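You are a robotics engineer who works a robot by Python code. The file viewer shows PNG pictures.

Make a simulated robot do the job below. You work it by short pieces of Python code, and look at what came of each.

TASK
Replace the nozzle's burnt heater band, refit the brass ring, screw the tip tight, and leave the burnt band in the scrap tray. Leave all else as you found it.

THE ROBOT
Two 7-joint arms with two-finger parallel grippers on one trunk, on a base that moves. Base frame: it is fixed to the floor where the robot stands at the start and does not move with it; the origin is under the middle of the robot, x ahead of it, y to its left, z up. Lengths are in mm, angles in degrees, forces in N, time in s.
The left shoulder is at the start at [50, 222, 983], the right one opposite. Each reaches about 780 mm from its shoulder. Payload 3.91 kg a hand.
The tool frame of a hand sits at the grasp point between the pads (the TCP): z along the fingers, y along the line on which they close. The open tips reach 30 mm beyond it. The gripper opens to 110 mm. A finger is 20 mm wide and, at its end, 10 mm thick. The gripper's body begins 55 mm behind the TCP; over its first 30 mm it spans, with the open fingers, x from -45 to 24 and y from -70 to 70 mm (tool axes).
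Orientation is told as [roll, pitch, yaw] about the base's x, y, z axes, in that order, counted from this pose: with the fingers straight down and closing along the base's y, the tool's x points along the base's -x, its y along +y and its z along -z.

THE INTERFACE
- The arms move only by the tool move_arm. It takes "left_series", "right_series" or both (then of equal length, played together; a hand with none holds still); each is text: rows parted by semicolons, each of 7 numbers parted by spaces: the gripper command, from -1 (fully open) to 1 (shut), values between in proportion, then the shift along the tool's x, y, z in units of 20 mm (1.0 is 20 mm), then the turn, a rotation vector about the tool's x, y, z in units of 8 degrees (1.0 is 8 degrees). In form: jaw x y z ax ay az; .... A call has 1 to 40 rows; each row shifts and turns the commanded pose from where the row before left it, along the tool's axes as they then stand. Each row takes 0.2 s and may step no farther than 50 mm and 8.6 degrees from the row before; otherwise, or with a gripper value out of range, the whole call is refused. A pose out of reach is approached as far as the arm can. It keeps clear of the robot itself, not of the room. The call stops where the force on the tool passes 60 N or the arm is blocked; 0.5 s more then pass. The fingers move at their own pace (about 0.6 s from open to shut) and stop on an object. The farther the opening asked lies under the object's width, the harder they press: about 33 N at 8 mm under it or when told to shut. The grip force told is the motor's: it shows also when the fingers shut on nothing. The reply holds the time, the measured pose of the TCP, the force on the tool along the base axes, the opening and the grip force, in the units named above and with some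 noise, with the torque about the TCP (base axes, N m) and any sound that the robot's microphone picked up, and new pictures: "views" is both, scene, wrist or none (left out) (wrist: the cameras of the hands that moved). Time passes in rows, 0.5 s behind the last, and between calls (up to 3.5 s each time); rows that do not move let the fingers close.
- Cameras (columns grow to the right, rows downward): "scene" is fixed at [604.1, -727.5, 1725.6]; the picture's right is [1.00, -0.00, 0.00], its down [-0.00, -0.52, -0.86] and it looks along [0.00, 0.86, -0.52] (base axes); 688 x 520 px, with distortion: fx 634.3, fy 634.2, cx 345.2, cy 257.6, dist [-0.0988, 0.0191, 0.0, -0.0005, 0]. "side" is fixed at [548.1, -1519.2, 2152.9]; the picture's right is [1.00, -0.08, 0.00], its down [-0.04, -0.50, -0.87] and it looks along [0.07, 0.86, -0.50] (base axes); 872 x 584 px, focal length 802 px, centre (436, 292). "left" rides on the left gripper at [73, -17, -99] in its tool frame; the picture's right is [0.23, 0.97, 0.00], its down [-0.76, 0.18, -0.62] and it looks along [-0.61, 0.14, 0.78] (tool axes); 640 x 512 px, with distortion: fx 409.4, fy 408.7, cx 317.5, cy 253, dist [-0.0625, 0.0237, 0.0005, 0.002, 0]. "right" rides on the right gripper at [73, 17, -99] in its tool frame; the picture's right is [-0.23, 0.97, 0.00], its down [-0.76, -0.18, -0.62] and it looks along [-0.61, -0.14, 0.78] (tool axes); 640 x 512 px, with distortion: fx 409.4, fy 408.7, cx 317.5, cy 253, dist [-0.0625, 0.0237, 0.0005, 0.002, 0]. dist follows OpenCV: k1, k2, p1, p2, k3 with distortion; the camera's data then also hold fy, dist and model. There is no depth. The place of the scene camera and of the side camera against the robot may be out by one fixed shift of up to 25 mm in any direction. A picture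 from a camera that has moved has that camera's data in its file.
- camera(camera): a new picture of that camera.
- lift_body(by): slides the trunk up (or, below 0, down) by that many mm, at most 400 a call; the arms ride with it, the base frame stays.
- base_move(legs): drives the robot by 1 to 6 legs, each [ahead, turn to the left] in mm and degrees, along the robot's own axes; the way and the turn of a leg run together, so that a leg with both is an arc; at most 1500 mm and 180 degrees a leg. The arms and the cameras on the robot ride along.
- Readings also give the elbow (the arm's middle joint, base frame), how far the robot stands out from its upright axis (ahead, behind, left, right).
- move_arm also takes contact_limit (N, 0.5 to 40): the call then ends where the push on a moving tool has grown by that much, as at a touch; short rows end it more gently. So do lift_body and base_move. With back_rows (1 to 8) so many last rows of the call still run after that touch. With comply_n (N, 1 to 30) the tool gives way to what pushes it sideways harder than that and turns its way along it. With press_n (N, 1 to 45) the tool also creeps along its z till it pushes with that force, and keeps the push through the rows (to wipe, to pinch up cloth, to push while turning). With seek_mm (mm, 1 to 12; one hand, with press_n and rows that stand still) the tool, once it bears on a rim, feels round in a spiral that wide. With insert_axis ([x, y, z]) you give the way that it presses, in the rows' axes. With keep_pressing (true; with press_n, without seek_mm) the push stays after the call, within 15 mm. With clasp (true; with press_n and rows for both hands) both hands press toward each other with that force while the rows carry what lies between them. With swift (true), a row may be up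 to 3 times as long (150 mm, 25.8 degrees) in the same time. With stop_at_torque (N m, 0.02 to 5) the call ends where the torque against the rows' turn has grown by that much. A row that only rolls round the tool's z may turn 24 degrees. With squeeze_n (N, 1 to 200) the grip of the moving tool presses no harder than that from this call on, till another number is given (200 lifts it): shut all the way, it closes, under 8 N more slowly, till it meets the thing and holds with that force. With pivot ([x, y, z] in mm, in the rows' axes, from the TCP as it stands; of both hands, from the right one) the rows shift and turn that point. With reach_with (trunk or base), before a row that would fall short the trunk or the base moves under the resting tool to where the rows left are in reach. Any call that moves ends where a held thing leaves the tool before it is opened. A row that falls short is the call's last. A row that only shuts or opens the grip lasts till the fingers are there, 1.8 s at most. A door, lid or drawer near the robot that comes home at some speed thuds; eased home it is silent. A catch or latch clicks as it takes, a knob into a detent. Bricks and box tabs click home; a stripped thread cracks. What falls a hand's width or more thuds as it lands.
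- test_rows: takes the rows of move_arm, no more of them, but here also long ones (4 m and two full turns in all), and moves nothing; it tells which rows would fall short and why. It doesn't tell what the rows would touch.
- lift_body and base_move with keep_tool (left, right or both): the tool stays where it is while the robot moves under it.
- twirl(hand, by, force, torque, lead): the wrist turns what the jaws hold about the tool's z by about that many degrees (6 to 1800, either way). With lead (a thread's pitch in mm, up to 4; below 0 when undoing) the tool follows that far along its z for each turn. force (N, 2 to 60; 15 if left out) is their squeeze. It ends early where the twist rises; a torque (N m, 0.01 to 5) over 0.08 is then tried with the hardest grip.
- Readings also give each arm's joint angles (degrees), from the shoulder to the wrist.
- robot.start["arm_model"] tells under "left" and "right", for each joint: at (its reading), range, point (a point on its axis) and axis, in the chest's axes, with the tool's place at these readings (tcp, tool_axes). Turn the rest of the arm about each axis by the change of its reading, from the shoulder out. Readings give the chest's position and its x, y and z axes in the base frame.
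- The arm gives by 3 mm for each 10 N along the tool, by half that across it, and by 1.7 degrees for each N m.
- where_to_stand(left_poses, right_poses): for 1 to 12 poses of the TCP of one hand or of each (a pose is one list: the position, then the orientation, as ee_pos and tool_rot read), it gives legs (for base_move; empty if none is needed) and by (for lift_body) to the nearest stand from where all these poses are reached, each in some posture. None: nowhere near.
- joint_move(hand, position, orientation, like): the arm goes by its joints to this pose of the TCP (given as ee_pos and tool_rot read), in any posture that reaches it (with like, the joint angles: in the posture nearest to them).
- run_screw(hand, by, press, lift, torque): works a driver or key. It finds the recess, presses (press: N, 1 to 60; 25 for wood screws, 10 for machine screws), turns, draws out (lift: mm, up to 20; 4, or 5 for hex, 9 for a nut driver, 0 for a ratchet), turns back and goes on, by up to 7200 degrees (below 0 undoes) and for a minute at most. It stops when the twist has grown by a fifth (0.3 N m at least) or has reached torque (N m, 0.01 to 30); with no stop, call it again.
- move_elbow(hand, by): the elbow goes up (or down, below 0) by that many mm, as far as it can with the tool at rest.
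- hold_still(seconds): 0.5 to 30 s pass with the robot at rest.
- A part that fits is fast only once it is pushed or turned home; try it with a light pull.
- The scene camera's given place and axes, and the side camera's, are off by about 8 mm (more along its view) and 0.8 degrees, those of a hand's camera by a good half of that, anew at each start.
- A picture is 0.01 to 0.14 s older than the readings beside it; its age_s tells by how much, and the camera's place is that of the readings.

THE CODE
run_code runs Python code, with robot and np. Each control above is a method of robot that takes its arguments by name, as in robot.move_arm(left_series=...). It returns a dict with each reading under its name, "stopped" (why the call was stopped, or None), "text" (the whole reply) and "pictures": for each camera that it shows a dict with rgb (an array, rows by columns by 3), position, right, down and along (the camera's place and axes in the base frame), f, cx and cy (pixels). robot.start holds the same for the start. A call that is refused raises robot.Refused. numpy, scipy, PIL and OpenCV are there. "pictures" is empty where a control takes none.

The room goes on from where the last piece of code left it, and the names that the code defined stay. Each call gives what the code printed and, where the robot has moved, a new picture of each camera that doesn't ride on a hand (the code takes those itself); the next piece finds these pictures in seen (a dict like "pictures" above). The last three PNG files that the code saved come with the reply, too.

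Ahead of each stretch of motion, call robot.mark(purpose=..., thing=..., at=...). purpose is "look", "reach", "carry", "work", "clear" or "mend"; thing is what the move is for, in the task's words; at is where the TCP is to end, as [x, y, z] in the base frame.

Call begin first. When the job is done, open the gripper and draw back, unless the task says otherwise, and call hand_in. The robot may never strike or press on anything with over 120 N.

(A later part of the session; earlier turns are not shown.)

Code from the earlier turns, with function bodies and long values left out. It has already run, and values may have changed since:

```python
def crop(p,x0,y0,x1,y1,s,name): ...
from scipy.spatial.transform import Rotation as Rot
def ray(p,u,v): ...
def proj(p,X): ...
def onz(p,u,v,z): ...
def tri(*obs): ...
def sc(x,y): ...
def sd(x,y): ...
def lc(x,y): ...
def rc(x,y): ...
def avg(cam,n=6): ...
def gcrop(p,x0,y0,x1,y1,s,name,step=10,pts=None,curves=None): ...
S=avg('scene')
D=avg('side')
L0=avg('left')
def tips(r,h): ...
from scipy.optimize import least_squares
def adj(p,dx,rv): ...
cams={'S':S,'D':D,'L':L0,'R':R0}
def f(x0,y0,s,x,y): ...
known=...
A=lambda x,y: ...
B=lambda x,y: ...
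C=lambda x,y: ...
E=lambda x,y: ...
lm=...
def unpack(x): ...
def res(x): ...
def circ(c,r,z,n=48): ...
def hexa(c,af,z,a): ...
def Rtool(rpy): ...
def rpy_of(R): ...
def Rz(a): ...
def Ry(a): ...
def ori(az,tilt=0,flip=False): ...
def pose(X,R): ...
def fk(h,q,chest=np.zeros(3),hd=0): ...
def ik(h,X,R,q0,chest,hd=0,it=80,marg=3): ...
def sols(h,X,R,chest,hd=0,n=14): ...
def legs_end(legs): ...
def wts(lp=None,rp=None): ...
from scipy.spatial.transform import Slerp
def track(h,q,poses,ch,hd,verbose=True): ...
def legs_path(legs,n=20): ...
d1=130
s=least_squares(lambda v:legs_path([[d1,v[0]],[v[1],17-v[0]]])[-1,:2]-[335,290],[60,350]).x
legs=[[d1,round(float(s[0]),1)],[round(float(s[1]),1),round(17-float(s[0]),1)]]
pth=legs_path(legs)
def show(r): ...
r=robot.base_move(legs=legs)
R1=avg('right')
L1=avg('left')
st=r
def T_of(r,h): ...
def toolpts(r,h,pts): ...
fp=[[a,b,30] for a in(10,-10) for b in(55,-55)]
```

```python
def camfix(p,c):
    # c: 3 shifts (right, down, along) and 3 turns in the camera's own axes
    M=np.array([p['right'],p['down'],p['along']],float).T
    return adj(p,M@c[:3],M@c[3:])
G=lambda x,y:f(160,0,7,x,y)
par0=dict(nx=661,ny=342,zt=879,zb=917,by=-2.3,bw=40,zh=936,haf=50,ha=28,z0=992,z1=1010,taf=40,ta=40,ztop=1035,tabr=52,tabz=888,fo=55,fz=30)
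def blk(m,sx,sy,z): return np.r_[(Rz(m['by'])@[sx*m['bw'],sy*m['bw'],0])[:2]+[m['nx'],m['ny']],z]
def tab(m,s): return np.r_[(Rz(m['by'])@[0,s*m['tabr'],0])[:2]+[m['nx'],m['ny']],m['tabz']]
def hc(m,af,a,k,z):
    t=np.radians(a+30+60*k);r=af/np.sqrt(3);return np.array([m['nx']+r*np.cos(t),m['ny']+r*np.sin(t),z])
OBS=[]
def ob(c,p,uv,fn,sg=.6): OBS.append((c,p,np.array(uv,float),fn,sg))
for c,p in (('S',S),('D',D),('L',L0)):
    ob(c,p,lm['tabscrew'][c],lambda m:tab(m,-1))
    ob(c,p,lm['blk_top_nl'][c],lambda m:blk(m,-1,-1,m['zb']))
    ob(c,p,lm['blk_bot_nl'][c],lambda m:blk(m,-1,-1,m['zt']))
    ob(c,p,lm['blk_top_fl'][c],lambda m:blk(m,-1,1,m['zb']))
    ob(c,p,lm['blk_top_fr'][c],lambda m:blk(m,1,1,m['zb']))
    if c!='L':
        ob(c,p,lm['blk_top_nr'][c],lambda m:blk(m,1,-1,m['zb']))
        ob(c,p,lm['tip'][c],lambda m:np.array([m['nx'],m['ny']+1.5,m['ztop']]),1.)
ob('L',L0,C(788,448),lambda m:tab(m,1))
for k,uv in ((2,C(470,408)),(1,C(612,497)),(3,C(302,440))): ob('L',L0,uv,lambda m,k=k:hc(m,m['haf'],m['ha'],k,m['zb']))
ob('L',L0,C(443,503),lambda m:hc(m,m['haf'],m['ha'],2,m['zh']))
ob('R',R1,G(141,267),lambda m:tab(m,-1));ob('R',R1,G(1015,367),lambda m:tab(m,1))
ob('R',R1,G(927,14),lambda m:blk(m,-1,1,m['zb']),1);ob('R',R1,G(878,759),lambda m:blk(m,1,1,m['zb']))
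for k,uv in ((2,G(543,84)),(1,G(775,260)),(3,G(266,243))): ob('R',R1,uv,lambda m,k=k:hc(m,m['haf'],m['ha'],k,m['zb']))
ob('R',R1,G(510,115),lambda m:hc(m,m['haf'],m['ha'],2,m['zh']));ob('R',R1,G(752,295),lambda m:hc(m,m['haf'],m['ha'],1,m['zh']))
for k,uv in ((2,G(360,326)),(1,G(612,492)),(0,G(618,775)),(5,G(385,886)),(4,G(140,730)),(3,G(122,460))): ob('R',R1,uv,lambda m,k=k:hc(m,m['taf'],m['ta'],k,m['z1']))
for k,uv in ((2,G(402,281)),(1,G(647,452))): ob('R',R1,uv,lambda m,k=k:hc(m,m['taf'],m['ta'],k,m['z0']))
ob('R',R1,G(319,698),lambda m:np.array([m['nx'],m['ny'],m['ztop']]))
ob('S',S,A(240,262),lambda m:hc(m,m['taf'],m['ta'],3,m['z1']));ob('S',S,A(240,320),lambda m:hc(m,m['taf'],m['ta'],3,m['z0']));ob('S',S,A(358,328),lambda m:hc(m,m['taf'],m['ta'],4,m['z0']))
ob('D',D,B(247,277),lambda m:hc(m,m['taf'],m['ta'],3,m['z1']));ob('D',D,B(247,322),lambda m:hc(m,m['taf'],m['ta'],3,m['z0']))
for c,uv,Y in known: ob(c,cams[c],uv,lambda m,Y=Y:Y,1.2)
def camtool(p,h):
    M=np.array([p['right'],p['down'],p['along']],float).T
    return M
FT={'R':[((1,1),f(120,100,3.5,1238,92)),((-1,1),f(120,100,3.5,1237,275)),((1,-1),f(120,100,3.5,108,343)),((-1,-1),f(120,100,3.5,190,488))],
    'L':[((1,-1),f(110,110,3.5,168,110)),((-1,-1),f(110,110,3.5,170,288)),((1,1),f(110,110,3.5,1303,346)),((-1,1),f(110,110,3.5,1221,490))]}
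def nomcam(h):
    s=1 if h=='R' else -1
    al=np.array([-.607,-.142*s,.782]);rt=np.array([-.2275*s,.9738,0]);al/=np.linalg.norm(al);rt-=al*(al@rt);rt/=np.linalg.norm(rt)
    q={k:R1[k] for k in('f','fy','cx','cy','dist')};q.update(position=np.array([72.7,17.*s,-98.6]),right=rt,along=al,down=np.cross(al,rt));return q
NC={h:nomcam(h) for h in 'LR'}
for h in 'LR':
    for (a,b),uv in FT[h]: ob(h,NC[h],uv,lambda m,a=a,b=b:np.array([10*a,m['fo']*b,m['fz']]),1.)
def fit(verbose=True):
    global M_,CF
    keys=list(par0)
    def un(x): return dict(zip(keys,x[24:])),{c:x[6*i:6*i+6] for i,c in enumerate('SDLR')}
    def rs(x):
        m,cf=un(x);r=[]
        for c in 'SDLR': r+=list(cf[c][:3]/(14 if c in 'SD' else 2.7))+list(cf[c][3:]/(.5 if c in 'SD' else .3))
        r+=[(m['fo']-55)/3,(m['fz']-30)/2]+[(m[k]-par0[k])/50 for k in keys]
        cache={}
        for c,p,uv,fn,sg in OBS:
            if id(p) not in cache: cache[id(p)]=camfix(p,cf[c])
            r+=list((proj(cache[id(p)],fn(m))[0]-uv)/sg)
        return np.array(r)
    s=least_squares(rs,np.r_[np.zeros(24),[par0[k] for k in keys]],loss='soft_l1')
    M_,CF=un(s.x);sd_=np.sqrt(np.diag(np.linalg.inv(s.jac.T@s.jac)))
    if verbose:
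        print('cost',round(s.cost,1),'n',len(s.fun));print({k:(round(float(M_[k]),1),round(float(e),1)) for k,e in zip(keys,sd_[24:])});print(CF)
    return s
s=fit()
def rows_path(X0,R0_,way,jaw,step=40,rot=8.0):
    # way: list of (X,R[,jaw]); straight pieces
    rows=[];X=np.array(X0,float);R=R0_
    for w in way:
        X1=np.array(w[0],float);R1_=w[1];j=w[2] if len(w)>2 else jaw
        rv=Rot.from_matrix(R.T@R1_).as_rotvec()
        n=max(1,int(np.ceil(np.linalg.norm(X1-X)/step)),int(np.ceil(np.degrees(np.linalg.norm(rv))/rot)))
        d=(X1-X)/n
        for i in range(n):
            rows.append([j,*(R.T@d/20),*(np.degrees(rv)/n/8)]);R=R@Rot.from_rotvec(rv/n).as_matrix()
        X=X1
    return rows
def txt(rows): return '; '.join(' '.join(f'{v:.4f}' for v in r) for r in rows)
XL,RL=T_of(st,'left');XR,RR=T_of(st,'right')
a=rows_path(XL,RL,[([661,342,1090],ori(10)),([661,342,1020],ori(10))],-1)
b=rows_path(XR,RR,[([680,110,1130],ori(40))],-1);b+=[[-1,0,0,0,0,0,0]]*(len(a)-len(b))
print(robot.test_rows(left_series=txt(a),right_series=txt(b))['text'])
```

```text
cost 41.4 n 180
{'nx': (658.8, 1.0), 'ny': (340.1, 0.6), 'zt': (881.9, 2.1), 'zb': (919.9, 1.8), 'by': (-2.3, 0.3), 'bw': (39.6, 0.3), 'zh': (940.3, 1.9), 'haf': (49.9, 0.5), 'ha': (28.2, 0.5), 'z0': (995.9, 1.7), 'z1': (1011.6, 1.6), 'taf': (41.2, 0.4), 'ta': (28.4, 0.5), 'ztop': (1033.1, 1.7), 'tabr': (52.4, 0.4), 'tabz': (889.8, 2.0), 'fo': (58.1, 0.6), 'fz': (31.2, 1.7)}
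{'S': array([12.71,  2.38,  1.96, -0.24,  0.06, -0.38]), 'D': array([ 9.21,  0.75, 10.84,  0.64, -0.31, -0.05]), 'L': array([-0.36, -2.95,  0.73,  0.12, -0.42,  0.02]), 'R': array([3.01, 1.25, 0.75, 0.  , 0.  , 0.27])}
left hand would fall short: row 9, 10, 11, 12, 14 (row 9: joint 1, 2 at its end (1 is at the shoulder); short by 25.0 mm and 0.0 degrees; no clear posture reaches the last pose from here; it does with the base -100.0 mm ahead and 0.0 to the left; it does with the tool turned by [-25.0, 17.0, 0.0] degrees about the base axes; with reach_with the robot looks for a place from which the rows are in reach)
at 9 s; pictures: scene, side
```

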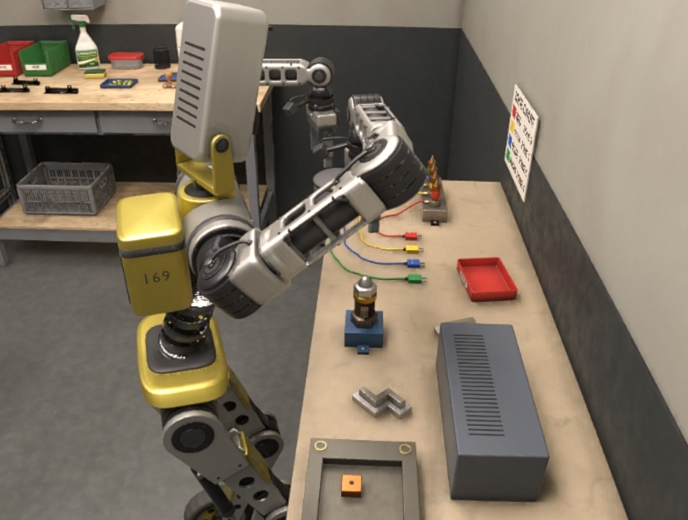

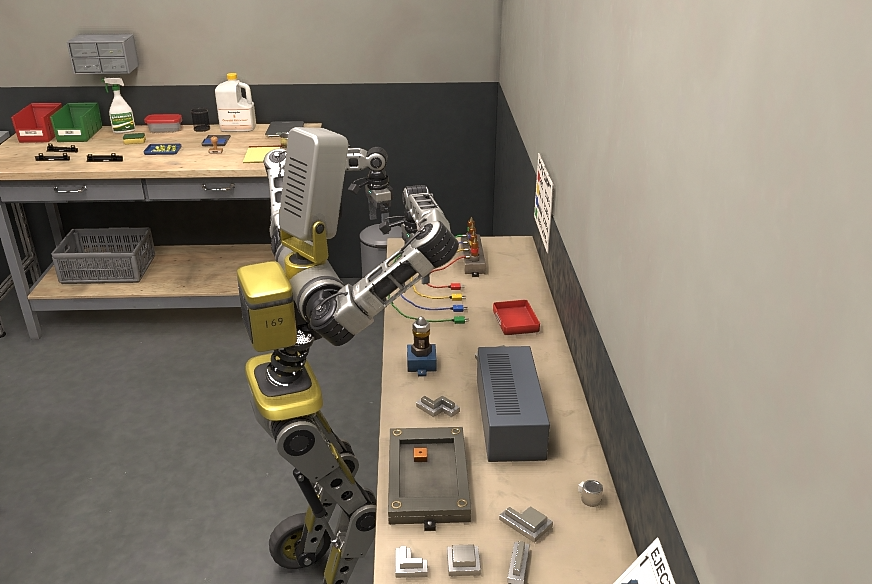

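```python
ch=np.array(st['chest position']);hd=17.68
qL=np.array(st['left_joint angles']);qR=np.array(st['right_joint angles'])
print(fk('left',qL,ch,hd)[0],fk('right',qR,ch,hd)[0])
for yaw in (-1.6,-61.6):
  for tgt in ([659,340,1100],[640,420,1130]):
    print('== yaw',yaw,tgt)
    for q0 in ([105,10,-100,110,110,-80,20],[85,15,-70,110,100,-100,20],[70,25,-55,110,90,-110,20]):
        q,e,el=ik('left',tgt,ori(yaw),q0,ch,hd)
        pth=[fk('left',qL+(q-qL)*t,ch,hd) for t in np.linspace(0,1,7)]
        print(q.round(),round(e,1),el.round())
        print('    ',[(tuple(int(v) for v in p[0]),int(np.degrees(np.arccos(min(1,-p[1][2,2]))))) for p in pth])
        track('left',q,[('tip',[659,340,1028],ori(yaw)),('up',[659,340,1080],ori(yaw)),('park',[620,620,1090],ori(yaw))],ch,hd)
```

```text
[ 558.02  782.96 1133.86] [ 654.69  401.26 1164.3 ]
== yaw -1.6 [659, 340, 1100]
[120.   5. -98. 100. 119. -81.  71.] 0.0 [ 556.  607. 1326.]
     [((558, 782, 1133), 0), ((549, 789, 1093), 19), ((599, 730, 1062), 37), ((664, 620, 1076), 47), ((691, 489, 1113), 44), ((674, 381, 1124), 27), ((658, 340, 1099), 0)]
tip      [ 114.    4. -105.  103.  112.  -73.   74.] err 0.1 0.1 elbow [ 572.  604. 1297.] 1297
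up       [ 119.    5. -100.  101.  117.  -78.   72.] err 0.0 0.0 elbow [ 560.  607. 1318.] 1299
park     [ 122.   56. -108.  117.  110.  -91.   39.] err 0.0 0.0 elbow [ 390.  794. 1271.] 1271
[  97.    4.  -75.  100.  100. -104.   79.] 0.0 [ 592.  612. 1219.]
     [((558, 782, 1133), 0), ((538, 796, 1087), 15), ((573, 751, 1041), 29), ((635, 659, 1032), 38), ((679, 541, 1059), 36), ((683, 424, 1091), 23), ((658, 339, 1100), 0)]
tip      [ 90.   5. -82. 103.  92. -97.  79.] err 0.1 0.1 elbow [ 593.  619. 1181.] 1181
up       [  95.    4.  -77.  101.   98. -102.   79.] err 0.0 0.0 elbow [ 593.  614. 1208.] 1183
park     [  90.   55.  -69.  117.  100. -108.   44.] err 0.0 0.0 elbow [ 416.  801. 1185.] 1185
[  89.    1.  -68.  100.   93. -112.   80.] 0.2 [ 599.  600. 1181.]
     [((558, 782, 1133), 0), ((535, 798, 1084), 14), ((565, 756, 1033), 27), ((624, 668, 1017), 35), ((672, 553, 1040), 34), ((682, 435, 1078), 22), ((658, 339, 1100), 0)]
tip      [  82.    3.  -75.  103.   85. -106.   79.] err 0.1 0.1 elbow [ 593.  610. 1140.] 1140
up       [  87.    2.  -70.  101.   91. -110.   80.] err 0.0 0.0 elbow [ 598.  603. 1169.] 1143
park     [  85.   54.  -62.  117.   98. -112.   45.] err 0.0 0.0 elbow [ 422.  798. 1169.] 1163
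== yaw -1.6 [640, 420, 1130]
[124.  21. -97. 109. 121. -85.  65.] 0.0 [ 512.  678. 1334.]
     [((558, 782, 1133), 0), ((542, 786, 1102), 16), ((579, 735, 1078), 32), ((631, 645, 1089), 41), ((658, 538, 1120), 38), ((651, 452, 1136), 24), ((639, 420, 1129), 0)]
tip      [ 114.    4. -105.  103.  111.  -73.   74.] err 0.2 0.2 elbow [ 572.  604. 1296.] 1296
up       [ 118.    5. -100.  101.  117.  -79.   72.] err 0.0 0.0 elbow [ 560.  607. 1318.] 1298
park     [ 122.   56. -107.  117.  110.  -91.   39.] err 0.0 0.0 elbow [ 390.  794. 1270.] 1270
[  99.   19.  -71.  109.  105. -108.   75.] 0.0 [ 558.  681. 1228.]
     [((558, 782, 1133), 0), ((534, 791, 1099), 13), ((557, 752, 1065), 25), ((604, 678, 1059), 33), ((643, 583, 1082), 32), ((652, 490, 1112), 20), ((639, 420, 1129), 0)]
tip      [ 90.   5. -83. 103.  92. -97.  79.] err 0.1 0.2 elbow [ 593.  619. 1181.] 1181
up       [  95.    4.  -77.  101.   98. -102.   79.] err 0.0 0.0 elbow [ 593.  614. 1209.] 1183
park     [  90.   55.  -69.  117.  100. -108.   44.] err 0.0 0.0 elbow [ 416.  801. 1186.] 1186
[  94.   17.  -66.  109.  103. -112.   76.] 0.0 [ 565.  675. 1208.]
     [((558, 782, 1133), 0), ((533, 791, 1098), 12), ((553, 754, 1062), 24), ((600, 681, 1053), 32), ((639, 589, 1075), 31), ((652, 495, 1107), 20), ((639, 420, 1130), 0)]
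tip      [  86.    4.  -79.  103.   88. -102.   79.] err 0.1 0.2 elbow [ 594.  615. 1160.] 1160
up       [  91.    3.  -73.  101.   94. -106.   79.] err 0.0 0.0 elbow [ 596.  610. 1189.] 1162
park     [  85.   54.  -62.  117.   98. -112.   45.] err 0.0 0.0 elbow [ 422.  798. 1170.] 1170
== yaw -61.6 [659, 340, 1100]
[114.   6. -92. 100. 113. -87.  14.] 0.0 [ 568.  614. 1298.]
     [((558, 782, 1133), 0), ((546, 791, 1091), 18), ((592, 738, 1056), 35), ((656, 634, 1063), 44), ((689, 506, 1098), 41), ((679, 395, 1116), 26), ((658, 340, 1099), 0)]
tip      [108.   5. -99. 103. 106. -79.  16.] err 0.1 0.1 elbow [ 581.  614. 1265.] 1265
up       [112.   6. -94. 101. 111. -85.  14.] err 0.0 0.0 elbow [ 572.  615. 1289.] 1267
park     [113.  57. -97. 117. 107. -96. -19.] err 0.0 0.0 elbow [ 396.  799. 1246.] 1246
[  94.    3.  -73.  100.   97. -106.   19.] 0.1 [ 595.  609. 1207.]
     [((558, 782, 1133), 0), ((537, 797, 1086), 14), ((570, 753, 1038), 28), ((631, 662, 1027), 37), ((677, 545, 1053), 35), ((683, 428, 1087), 23), ((658, 340, 1099), 0)]
tip      [  87.    5.  -80.  103.   90. -100.   19.] err 0.1 0.1 elbow [ 594.  617. 1167.] 1167
up       [  92.    4.  -75.  101.   95. -105.   19.] err 0.0 0.0 elbow [ 595.  611. 1196.] 1170
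park     [  87.   55.  -65.  117.   99. -111.  -16.] err 0.0 0.0 elbow [ 419.  799. 1175.] 1175
[  89.    1.  -68.  100.   93. -112.   20.] 0.0 [ 599.  600. 1181.]
     [((558, 782, 1133), 0), ((535, 798, 1084), 14), ((565, 756, 1033), 27), ((624, 668, 1017), 35), ((672, 553, 1040), 34), ((682, 435, 1078), 22), ((658, 340, 1099), 0)]
tip      [  82.    3.  -75.  103.   85. -106.   19.] err 0.1 0.1 elbow [ 593.  610. 1141.] 1141
up       [  87.    2.  -70.  101.   91. -110.   20.] err 0.0 0.0 elbow [ 598.  604. 1169.] 1143
park     [  85.   54.  -62.  117.   98. -112.  -15.] err 0.0 0.0 elbow [ 422.  798. 1169.] 1163
== yaw -61.6 [640, 420, 1130]
[117.  21. -90. 109. 117. -91.   8.] 0.0 [ 525.  685. 1307.]
     [((558, 782, 1133), 0), ((540, 788, 1102), 15), ((573, 741, 1075), 30), ((624, 656, 1081), 38), ((655, 553, 1110), 36), ((653, 464, 1131), 23), ((639, 420, 1129), 0)]
tip      [108.   5. -99. 103. 106. -79.  16.] err 0.2 0.2 elbow [ 581.  614. 1266.] 1266
up       [112.   6. -94. 101. 111. -85.  14.] err 0.0 0.0 elbow [ 572.  614. 1290.] 1268
park     [113.  57. -97. 117. 107. -95. -19.] err 0.0 0.0 elbow [ 396.  799. 1247.] 1247
[  95.   17.  -67.  109.  103. -111.   16.] 0.2 [ 563.  677. 1212.]
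     [((558, 782, 1133), 0), ((533, 791, 1098), 12), ((554, 753, 1062), 25), ((601, 681, 1055), 32), ((640, 588, 1076), 31), ((652, 494, 1108), 20), ((639, 420, 1129), 0)]
tip      [  87.    5.  -79.  103.   89. -101.   19.] err 0.1 0.2 elbow [ 594.  616. 1165.] 1165
up       [  92.    3.  -74.  101.   95. -105.   19.] err 0.0 0.0 elbow [ 595.  611. 1193.] 1167
park     [  86.   54.  -64.  117.   98. -111.  -15.] err 0.0 0.0 elbow [ 420.  799. 1173.] 1173
[  94.   17.  -66.  109.  103. -112.   16.] 0.0 [ 565.  675. 1208.]
     [((558, 782, 1133), 0), ((533, 791, 1098), 12), ((553, 754, 1062), 24), ((600, 681, 1053), 32), ((639, 589, 1075), 31), ((652, 495, 1107), 20), ((639, 420, 1130), 0)]
tip      [  86.    4.  -79.  103.   88. -102.   19.] err 0.1 0.2 elbow [ 594.  615. 1160.] 1160
up       [  91.    3.  -73.  101.   94. -106.   19.] err 0.0 0.0 elbow [ 596.  610. 1189.] 1163
park     [  85.   54.  -62.  117.   98. -112.  -15.] err 0.0 0.0 elbow [ 422.  798. 1170.] 1170
at 9 s; pictures: none, as the robot has not moved
```

```python
def jaw(w): return float(np.clip(1-2*w/110.,-1,1))
def state(n=6):
    rs=[robot.camera(camera='right') for i in range(n)]
    return rs
rs=state();print(rs[0].keys())
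print(np.std([q['pictures']['right']['position'] for q in rs],0))
def smooth_rows(X0,R0_,way,j0,step=38,rot=7.5,blend=35,ease=True):
    # way: (X,R,jaw); corners rounded, eased at both ends
    Xs=[np.array(X0,float)]+[np.array(w[0],float) for w in way];Rs=[R0_]+[w[1] for w in way];Js=[j0]+[w[2] for w in way]
    L=[max(np.linalg.norm(Xs[i+1]-Xs[i])/step,np.degrees(Rot.from_matrix(Rs[i].T@Rs[i+1]).magnitude())/rot,1e-3) for i in range(len(way))]
    s=np.r_[0,np.cumsum(L)];sl=Slerp(s,Rot.from_matrix(np.array(Rs)));Xa=np.array(Xs)
    def pos(u):
        u=np.clip(u,0,s[-1]);return np.array([np.interp(u,s,Xa[:,k]) for k in range(3)])
    def posb(u):
        for i in range(1,len(s)-1):
            b=min(blend/step,L[i-1]*.45,L[i]*.45)
            if abs(u-s[i])<b:
                t=(u-s[i]+b)/(2*b);return (1-t)**2*pos(s[i]-b)+2*t*(1-t)*Xs[i]+t*t*pos(s[i]+b)
        return pos(u)
    n=int(np.ceil(s[-1]+(1.3 if ease else 0)))
    w=np.ones(n)
    if ease and n>=3: w[0]=.55;w[-1]=.35;w[-2]=min(w[-2],.8)
    us=np.minimum(np.cumsum(w)/w.sum()*s[-1],s[-1]);rows=[];X=Xs[0];R=R0_
    for u in us:
        X1=posb(u);R1_=sl(u).as_matrix()
        rows.append([float(np.interp(u,s,Js)),*(R.T@(X1-X)/20),*(np.degrees(Rot.from_matrix(R.T@R1_).as_rotvec())/8)]);X,R=X1,R1_
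    return rows
JAW=-1
def brief(r):
    print('stopped:',r['stopped'],'| t',r['clock'],'| pos',r['right_ee_pos'],'rot',r['right_tool_rot'],'F',r['right_contact_force'],'M',r['right_moment'],'open',r['right_opening'],'grip',r['right_gripper_force'],'q',r['right_joint angles'],'elbow',r['right_elbow'],'chest',r['chest position'])
    for l in r['text'].split('\n'):
        if not l.startswith(('clock','left_','right_','trunk','robot x','stands','chest')): print('   >>',l)
def go(way,test=False,hold=0,kw={},**k):
    global st,JAW
    X,R=T_of(st,'right');rows=smooth_rows(X,R,way,JAW,**k)+[[way[-1][2],0,0,0,0,0,0]]*hold
    t=robot.test_rows(right_series=txt(rows))['text']
    if test or 'short' in t: print(len(rows),'rows; test:',t);return None
    st=robot.move_arm(right_series=txt(rows),**kw);JAW=way[-1][2];brief(st);return st
nx,ny=M_['nx'],M_['ny']
robot.mark(purpose='reach',thing='nozzle tip',at=[nx,ny,1028])
go([([nx,ny,1072],ori(-1.6),jaw(75))],step=30)
R2=avg('right');crop(R2,0,0,640,512,1.8,'right.png')
```

```text
dict_keys(['stopped', 'text', 'taken', 'pictures'])
[0. 0. 0.]
stopped: None | t 10.7 | pos [660.4, 340.1, 1069.3] rot [0.1, -0.1, -1.7] F [0.5, 0.7, 0.5] M [0.02, 0.01, 0.02] open 74.7 grip 0.1 q [126.3, 24.8, -110.3, 118.6, 117.9, -72.5, 102.9] elbow [694.6, 64.6, 1337.0] chest [330.5, 294.1, 1177.7]
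   >> right joints allow a turn about the tool's z of: [100.0, -280.0]
at 11 s; pictures: scene, side, right.png
```

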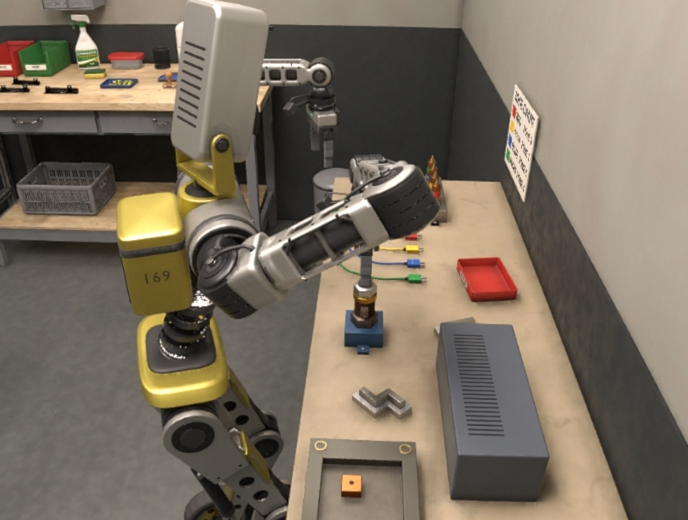

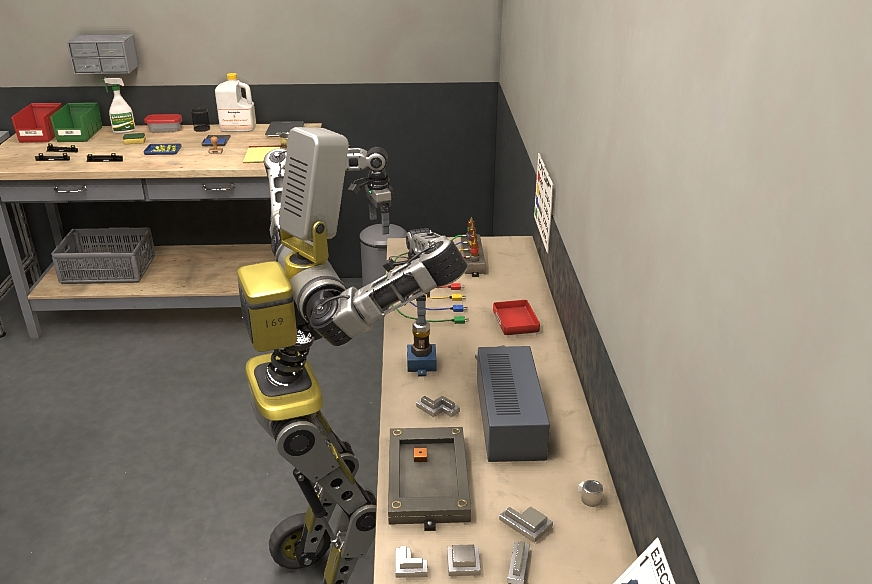

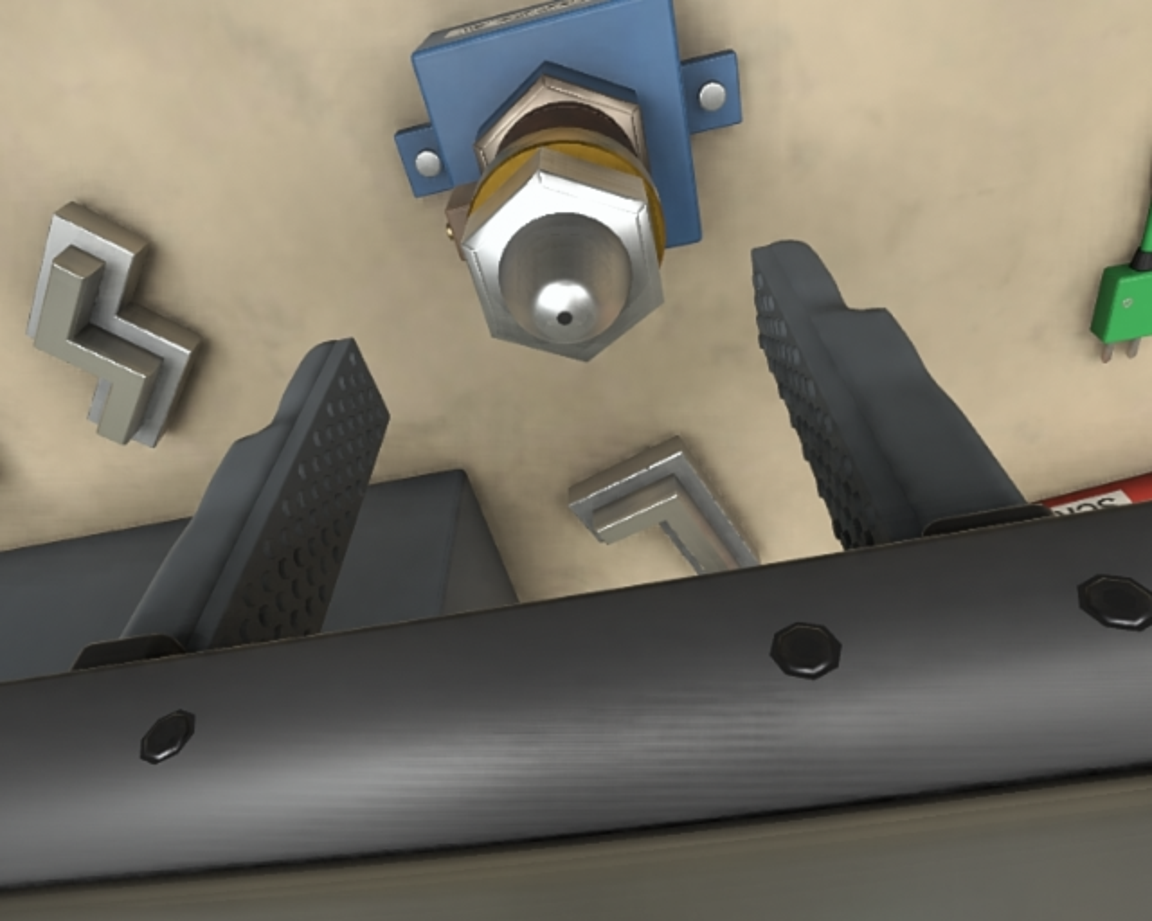

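```python
X,R=T_of(st,'right');print(R.T@(R2['position']-X),R2['position'])
gcrop(R2,180,0,440,240,5,'a.png',20)
S2=avg('scene');D2=avg('side')
fp=[[a,b,30] for a in(10,-10) for b in(-47.4,-37.4)]
gcrop(S2,335,235,395,335,10,'b.png',10,pts=proj(camfix(S2,CF['S']),toolpts(st,'right',fp)))
gcrop(D2,395,285,450,365,12,'c.png',10,pts=proj(camfix(D2,CF['D']),toolpts(st,'right',fp)))
```

```text
[ 72.47  17.33 -99.8 ] [ 588.3  359.4 1169. ]
at 11 s; pictures: a.png, b.png, c.png
```

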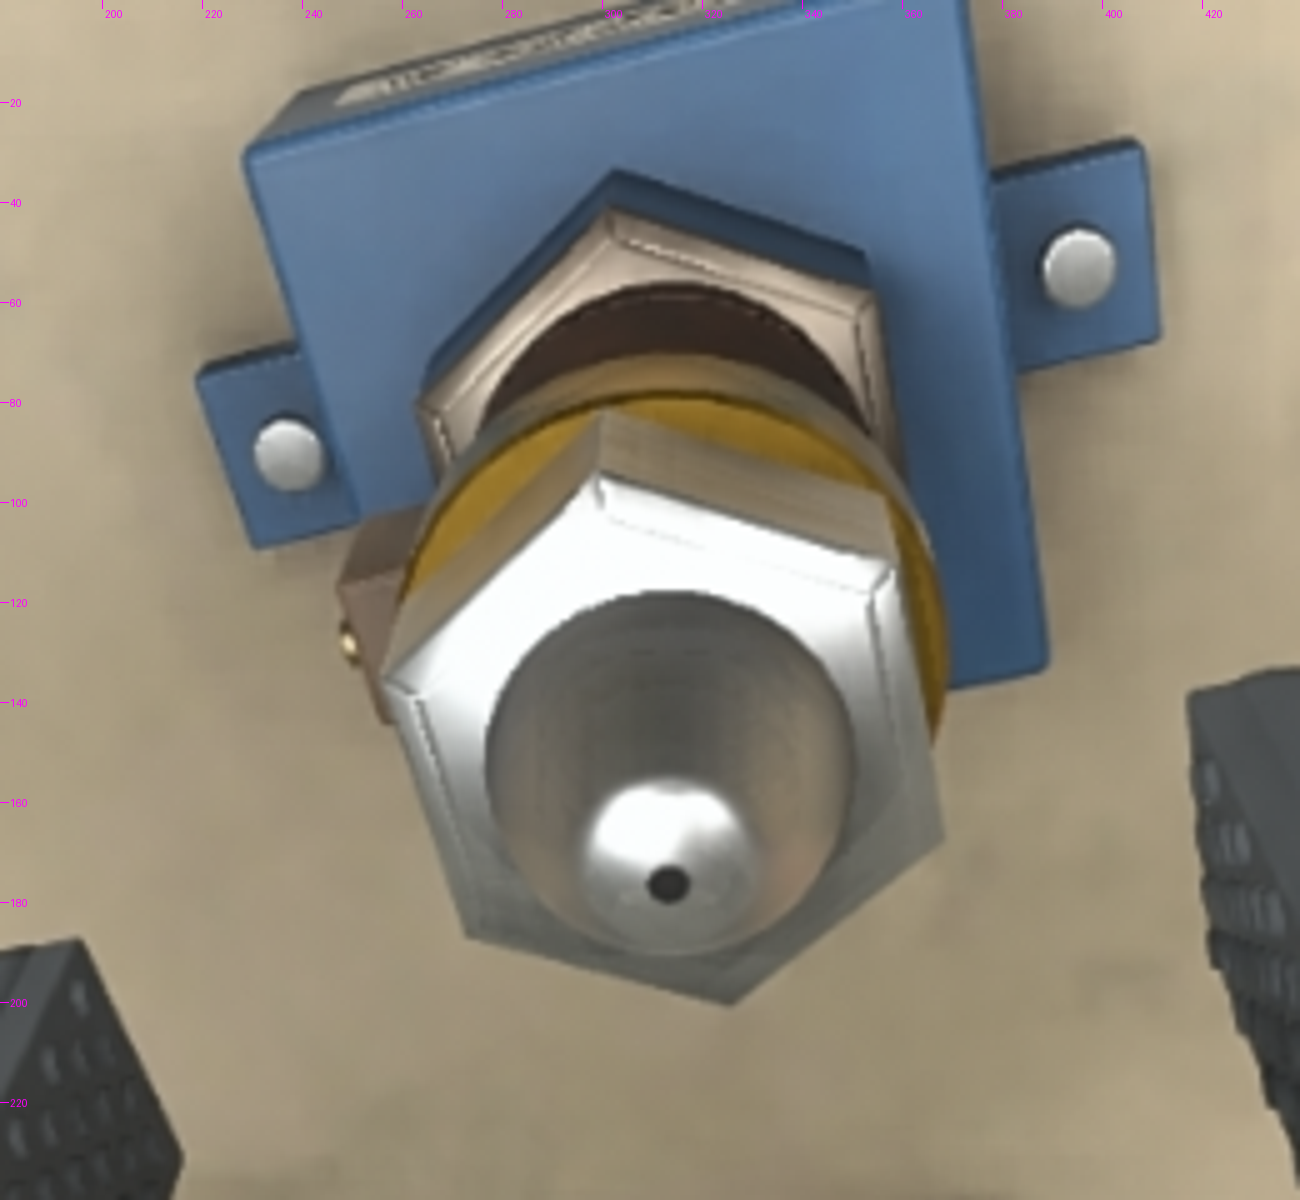

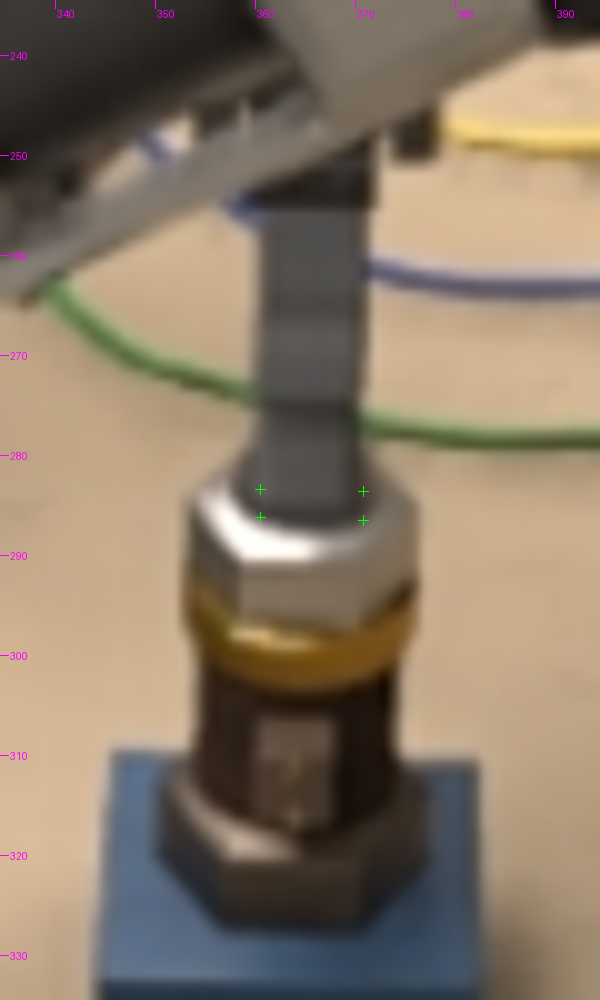

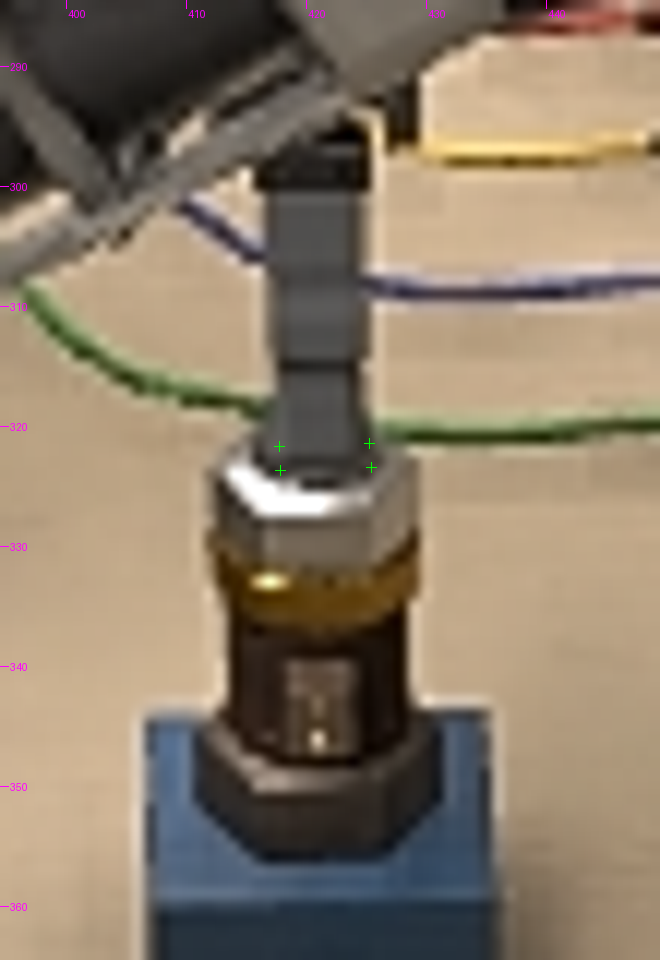

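```python
H=lambda x,y:f(180,0,5,x,y)
ob('R',R2,H(288,455),lambda m:tab(m,-1));ob('R',R2,H(1079,267),lambda m:tab(m,1))
ob('R',R2,H(243,153),lambda m:blk(m,-1,-1,m['zb']),1);ob('R',R2,H(1051,668),lambda m:blk(m,1,1,m['zb']),1);ob('R',R2,H(302,90),lambda m:blk(m,-1,-1,m['zt']),1)
for k,uv in ((2,H(615,168)),(1,H(864,251)),(3,H(431,362))): ob('R',R2,uv,lambda m,k=k:hc(m,m['haf'],m['ha'],k,m['zb']))
for k,uv in ((2,H(611,208)),(1,H(874,295)),(3,H(416,402))): ob('R',R2,uv,lambda m,k=k:hc(m,m['haf'],m['ha'],k,m['zh']))
for k,uv in ((2,H(598,474)),(1,H(896,563)),(0,H(946,839)),(5,H(733,1006)),(4,H(467,936)),(3,H(383,679))): ob('R',R2,uv,lambda m,k=k:hc(m,m['taf'],m['ta'],k,m['z1']))
for k,uv in ((2,H(603,408)),(1,H(884,494))): ob('R',R2,uv,lambda m,k=k:hc(m,m['taf'],m['ta'],k,m['z0']))
ob('R',R2,H(668,884),lambda m:np.array([m['nx'],m['ny'],m['ztop']]))
for (a,b),uv in (((1,1),H(1186,693)),((1,-1),H(80,938)),((-1,-1),H(184,1160))):
    ob('R',NC['R'],uv,lambda m,a=a,b=b:np.array([10*a,(m['fo']-55.1+37.4)*b,m['fz']]),1.)
ob('S',S2,f(335,235,10,309,450),lambda m,Y=toolpts(st,'right',[[0,-47,19]])[0]:Y,np.array([.4,5]))
ob('D',D2,f(395,285,12,320,400),lambda m,Y=toolpts(st,'right',[[0,-47,14]])[0]:Y,np.array([.4,5]))
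s=fit()
Rc=camfix(R2,CF['R'])
for nm,uv,rr in (('ring top',H(665,393),None),('ring bottom',H(665,354),None),('band bottom',H(665,283),None)):
    o,w=ray(Rc,*uv)
    for rad in (21,22,23,24):
        d=o[:2]-[M_['nx'],M_['ny']];a=w[:2]@w[:2];b=d@w[:2];t=(-b-np.sqrt(b*b-a*(d@d-rad*rad)))/a
        print(nm,rad,round((o+t*w)[2],1),end=' | ')
    print()
Nn=(M_['nx'],M_['ny'])
gcrop(Rc,220,20,420,220,5,'a.png',20,curves=[proj(Rc,c) for c in (circ(Nn,23.5,M_['z0']-1),circ(Nn,23.5,M_['z0']-11),circ(Nn,21,M_['zh']))])
```

```text
cost 70.0 n 230
{'nx': (660.9, 0.6), 'ny': (341.9, 0.2), 'zt': (882.8, 1.8), 'zb': (921.3, 1.6), 'by': (-2.1, 0.2), 'bw': (39.1, 0.2), 'zh': (941.3, 1.6), 'haf': (48.9, 0.3), 'ha': (28.0, 0.3), 'z0': (996.2, 1.6), 'z1': (1012.0, 1.5), 'taf': (40.7, 0.3), 'ta': (28.2, 0.3), 'ztop': (1033.0, 1.5), 'tabr': (51.6, 0.3), 'tabz': (891.9, 1.7), 'fo': (55.4, 0.4), 'fz': (29.4, 1.6)}
{'S': array([ 7.68,  1.02,  0.85, -0.22,  0.33, -0.77]), 'D': array([ 3.66,  2.25,  8.7 ,  0.75, -0.13, -0.33]), 'L': array([-0.33, -4.08,  5.67, -0.44, -0.41, -0.08]), 'R': array([ 2.03,  1.01,  6.21, -0.  ,  0.35,  0.1 ])}
ring top 21 984.3 | ring top 22 988.0 | ring top 23 991.7 | ring top 24 995.4 | 
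ring bottom 21 971.8 | ring bottom 22 975.8 | ring bottom 23 979.7 | ring bottom 24 983.6 | 
band bottom 21 944.8 | band bottom 22 949.3 | band bottom 23 953.8 | band bottom 24 958.2 |
at 11 s; pictures: a.png
```

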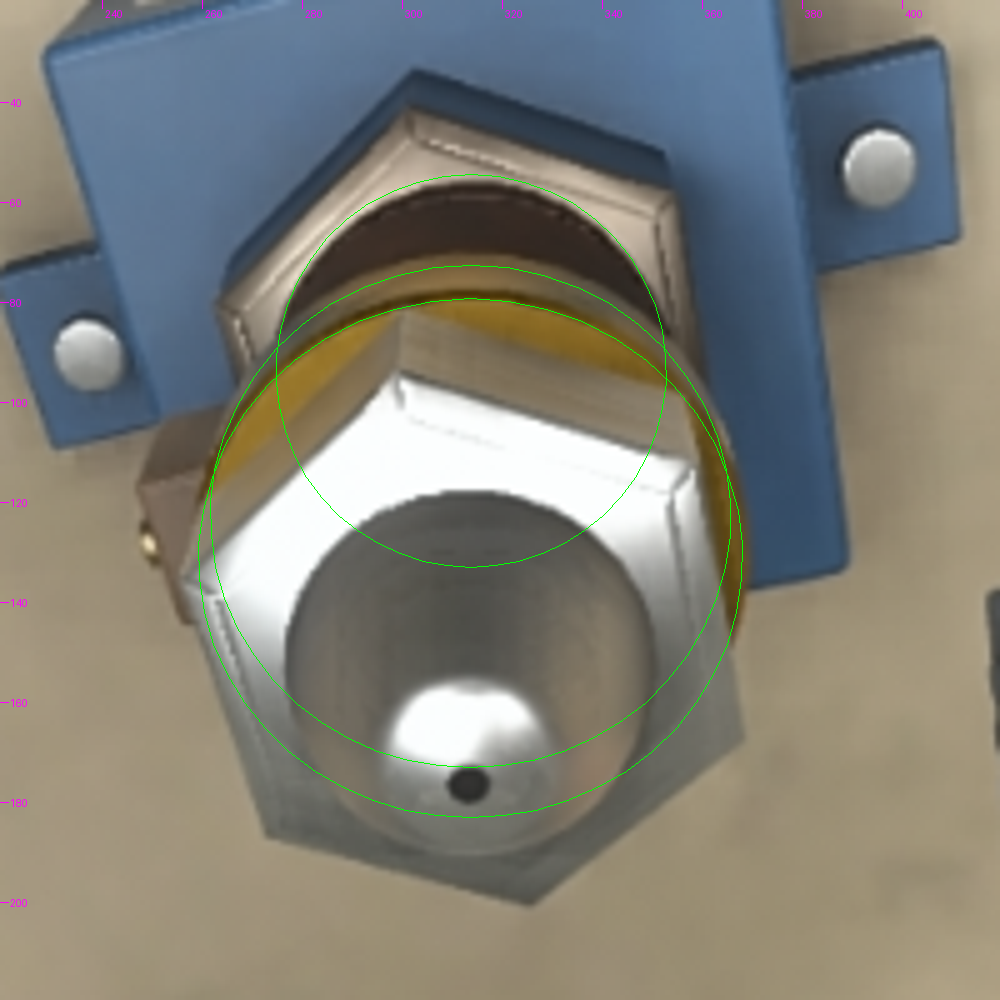

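```python
CAMOFF=np.array([72.6,16.9,-99.0])
def cur():
    # TCP from the readings and the hand camera's place, averaged
    X,R=T_of(st,'right');p=robot.camera(camera='right')['pictures']['right']
    return (X+np.array(p['position'])-R@CAMOFF)/2,R
def go(way,test=False,hold=0,kw={},**k):
    global st,JAW
    X,R=cur();rows=smooth_rows(X,R,way,JAW,**k)+[[way[-1][2],0,0,0,0,0,0]]*hold
    t=robot.test_rows(right_series=txt(rows))['text']
    if test or 'short' in t: print(len(rows),'rows; test:',t);return None
    st=robot.move_arm(right_series=txt(rows),views='none',**kw);JAW=way[-1][2];brief(st);print('   cur',cur()[0]);return st
nx,ny=M_['nx'],M_['ny']
go([([nx,ny,1028.5],ori(-1.8),jaw(56))],step=16,kw=dict(contact_limit=10))
R3=avg('right');S3=avg('scene')
gcrop(R3,180,40,440,300,4.5,'a.png',20)
gcrop(S3,335,255,395,335,10,'b.png',10)
```

```text
stopped: None | t 13.0 | pos [659.7, 343.0, 1028.9] rot [-0.1, 0.2, -1.7] F [0.3, 0.3, 0.5] M [-0.04, 0.0, 0.01] open 56.4 grip 0.0 q [121.8, 23.1, -113.6, 119.7, 112.1, -68.1, 105.6] elbow [709.8, 75.8, 1319.4] chest [330.6, 294.1, 1177.7]
   >> right joints allow a turn about the tool's z of: [100.0, -280.0]
   cur [ 659.81  343.   1029.44]
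at 13 s; pictures: scene, side, a.png, b.png
```

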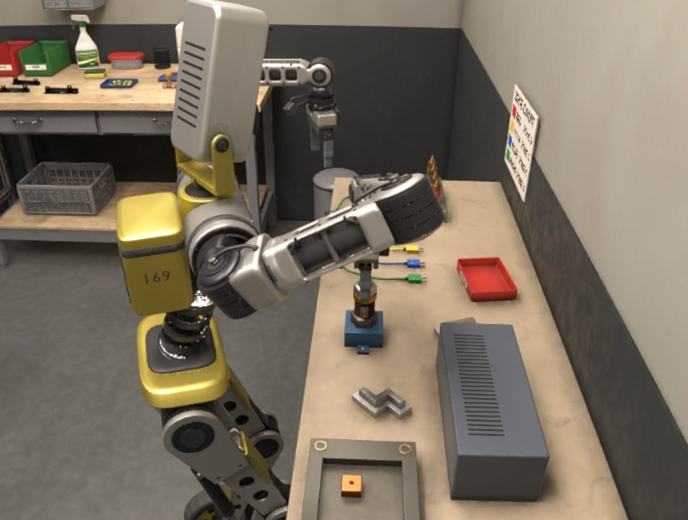

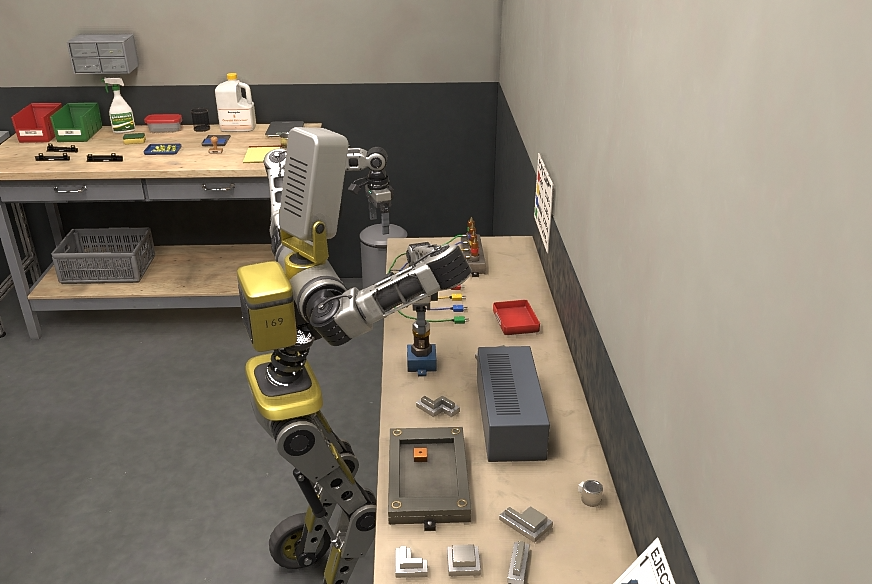

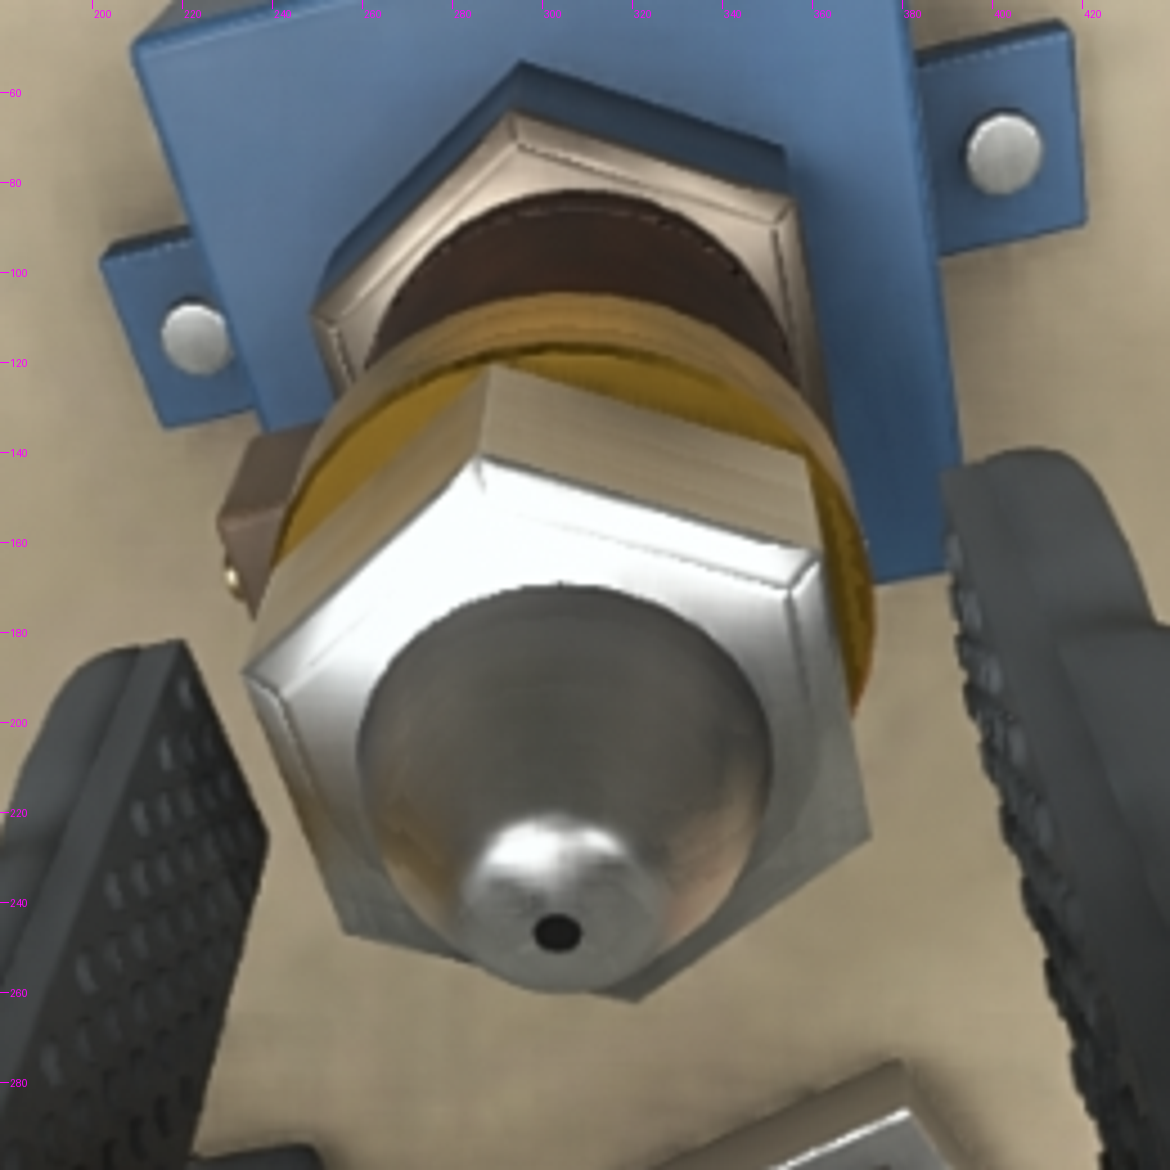

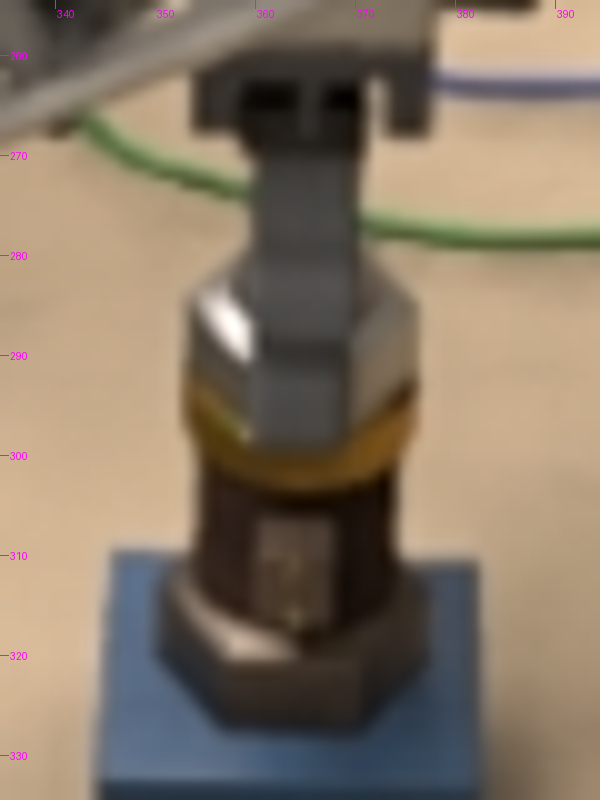

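```python
I_=lambda x,y:f(180,40,4.5,x,y)
ob('R',R3,I_(195,339),lambda m:tab(m,-1));ob('R',R3,I_(1004,153),lambda m:tab(m,1))
ob('R',R3,I_(131,47),lambda m:blk(m,-1,-1,m['zb']),1)
for k,uv in ((2,I_(522,60)),(1,I_(783,146))): ob('R',R3,uv,lambda m,k=k:hc(m,m['haf'],m['ha'],k,m['zb']))
for k,uv in ((2,I_(514,110)),(1,I_(794,198)),(3,I_(311,314))): ob('R',R3,uv,lambda m,k=k:hc(m,m['haf'],m['ha'],k,m['zh']))
for k,uv in ((2,I_(480,455)),(1,I_(820,554)),(0,I_(873,836)),(5,I_(637,1003)),(4,I_(344,932)),(3,I_(244,673))): ob('R',R3,uv,lambda m,k=k:hc(m,m['taf'],m['ta'],k,m['z1']))
for k,uv in ((2,I_(490,365)),(1,I_(806,458))): ob('R',R3,uv,lambda m,k=k:hc(m,m['taf'],m['ta'],k,m['z0']))
ob('R',R3,I_(557,932),lambda m:np.array([m['nx'],m['ny'],m['ztop']]))
for (a,b),uv in (((1,1),I_(941,472)),((1,-1),I_(186,639)),((-1,-1),I_(270,836))):
    ob('R',NC['R'],uv,lambda m,a=a,b=b:np.array([10*a,(m['fo']-55.1+28.1)*b,m['fz']]),1.)
Xc,Rc_=cur()
ob('S',S3,f(335,255,10,300,451),lambda m,Y=Xc+Rc_@[0,-37,29.5]:Y,np.array([.3,.8]))
s=fit()
print('tip in tool',Rc_.T@(np.array([M_['nx'],M_['ny'],M_['z0']])-Xc))
# direct: hex pose in the tool frame from this picture alone
nc=camfix(NC['R'],CF['R'])
def hexfit(pts,af=None):
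    af=af or M_['taf']
    def r_(v):
        return np.concatenate([proj(nc,[v[0]+af/np.sqrt(3)*np.cos(np.radians(v[3]-60*k)),v[1]+af/np.sqrt(3)*np.sin(np.radians(v[3]-60*k)),v[2]])[0]-uv for k,uv in pts])
    s=least_squares(r_,[0,0,15,120]);return s.x,np.abs(s.fun).max()
print(hexfit(((2,I_(480,455)),(1,I_(820,554)),(0,I_(873,836)),(5,I_(637,1003)),(4,I_(344,932)),(3,I_(244,673)))))
```

```text
cost 82.7 n 272
{'nx': (660.8, 0.4), 'ny': (341.9, 0.2), 'zt': (882.7, 1.6), 'zb': (921.3, 1.3), 'by': (-2.1, 0.2), 'bw': (38.9, 0.2), 'zh': (941.2, 1.3), 'haf': (48.9, 0.2), 'ha': (27.9, 0.3), 'z0': (996.0, 1.3), 'z1': (1011.7, 1.3), 'taf': (40.8, 0.2), 'ta': (28.1, 0.2), 'ztop': (1032.5, 1.3), 'tabr': (51.6, 0.2), 'tabz': (892.2, 1.4), 'fo': (55.5, 0.3), 'fz': (29.8, 1.4)}
{'S': array([ 6.51,  1.85,  2.25, -0.19,  0.38, -0.74]), 'D': array([ 3.38,  2.38,  9.45,  0.75, -0.12, -0.32]), 'L': array([-0.34, -4.38,  5.78, -0.48, -0.41, -0.07]), 'R': array([ 2.12,  0.76,  6.44, -0.  ,  0.32,  0.07])}
tip in tool [-1.19 -1.04 33.48]
(array([ -0.68,  -1.25,  18.58, 120.35]), np.float64(0.5056401261103929))
at 13 s; pictures: none, as the robot has not moved
```

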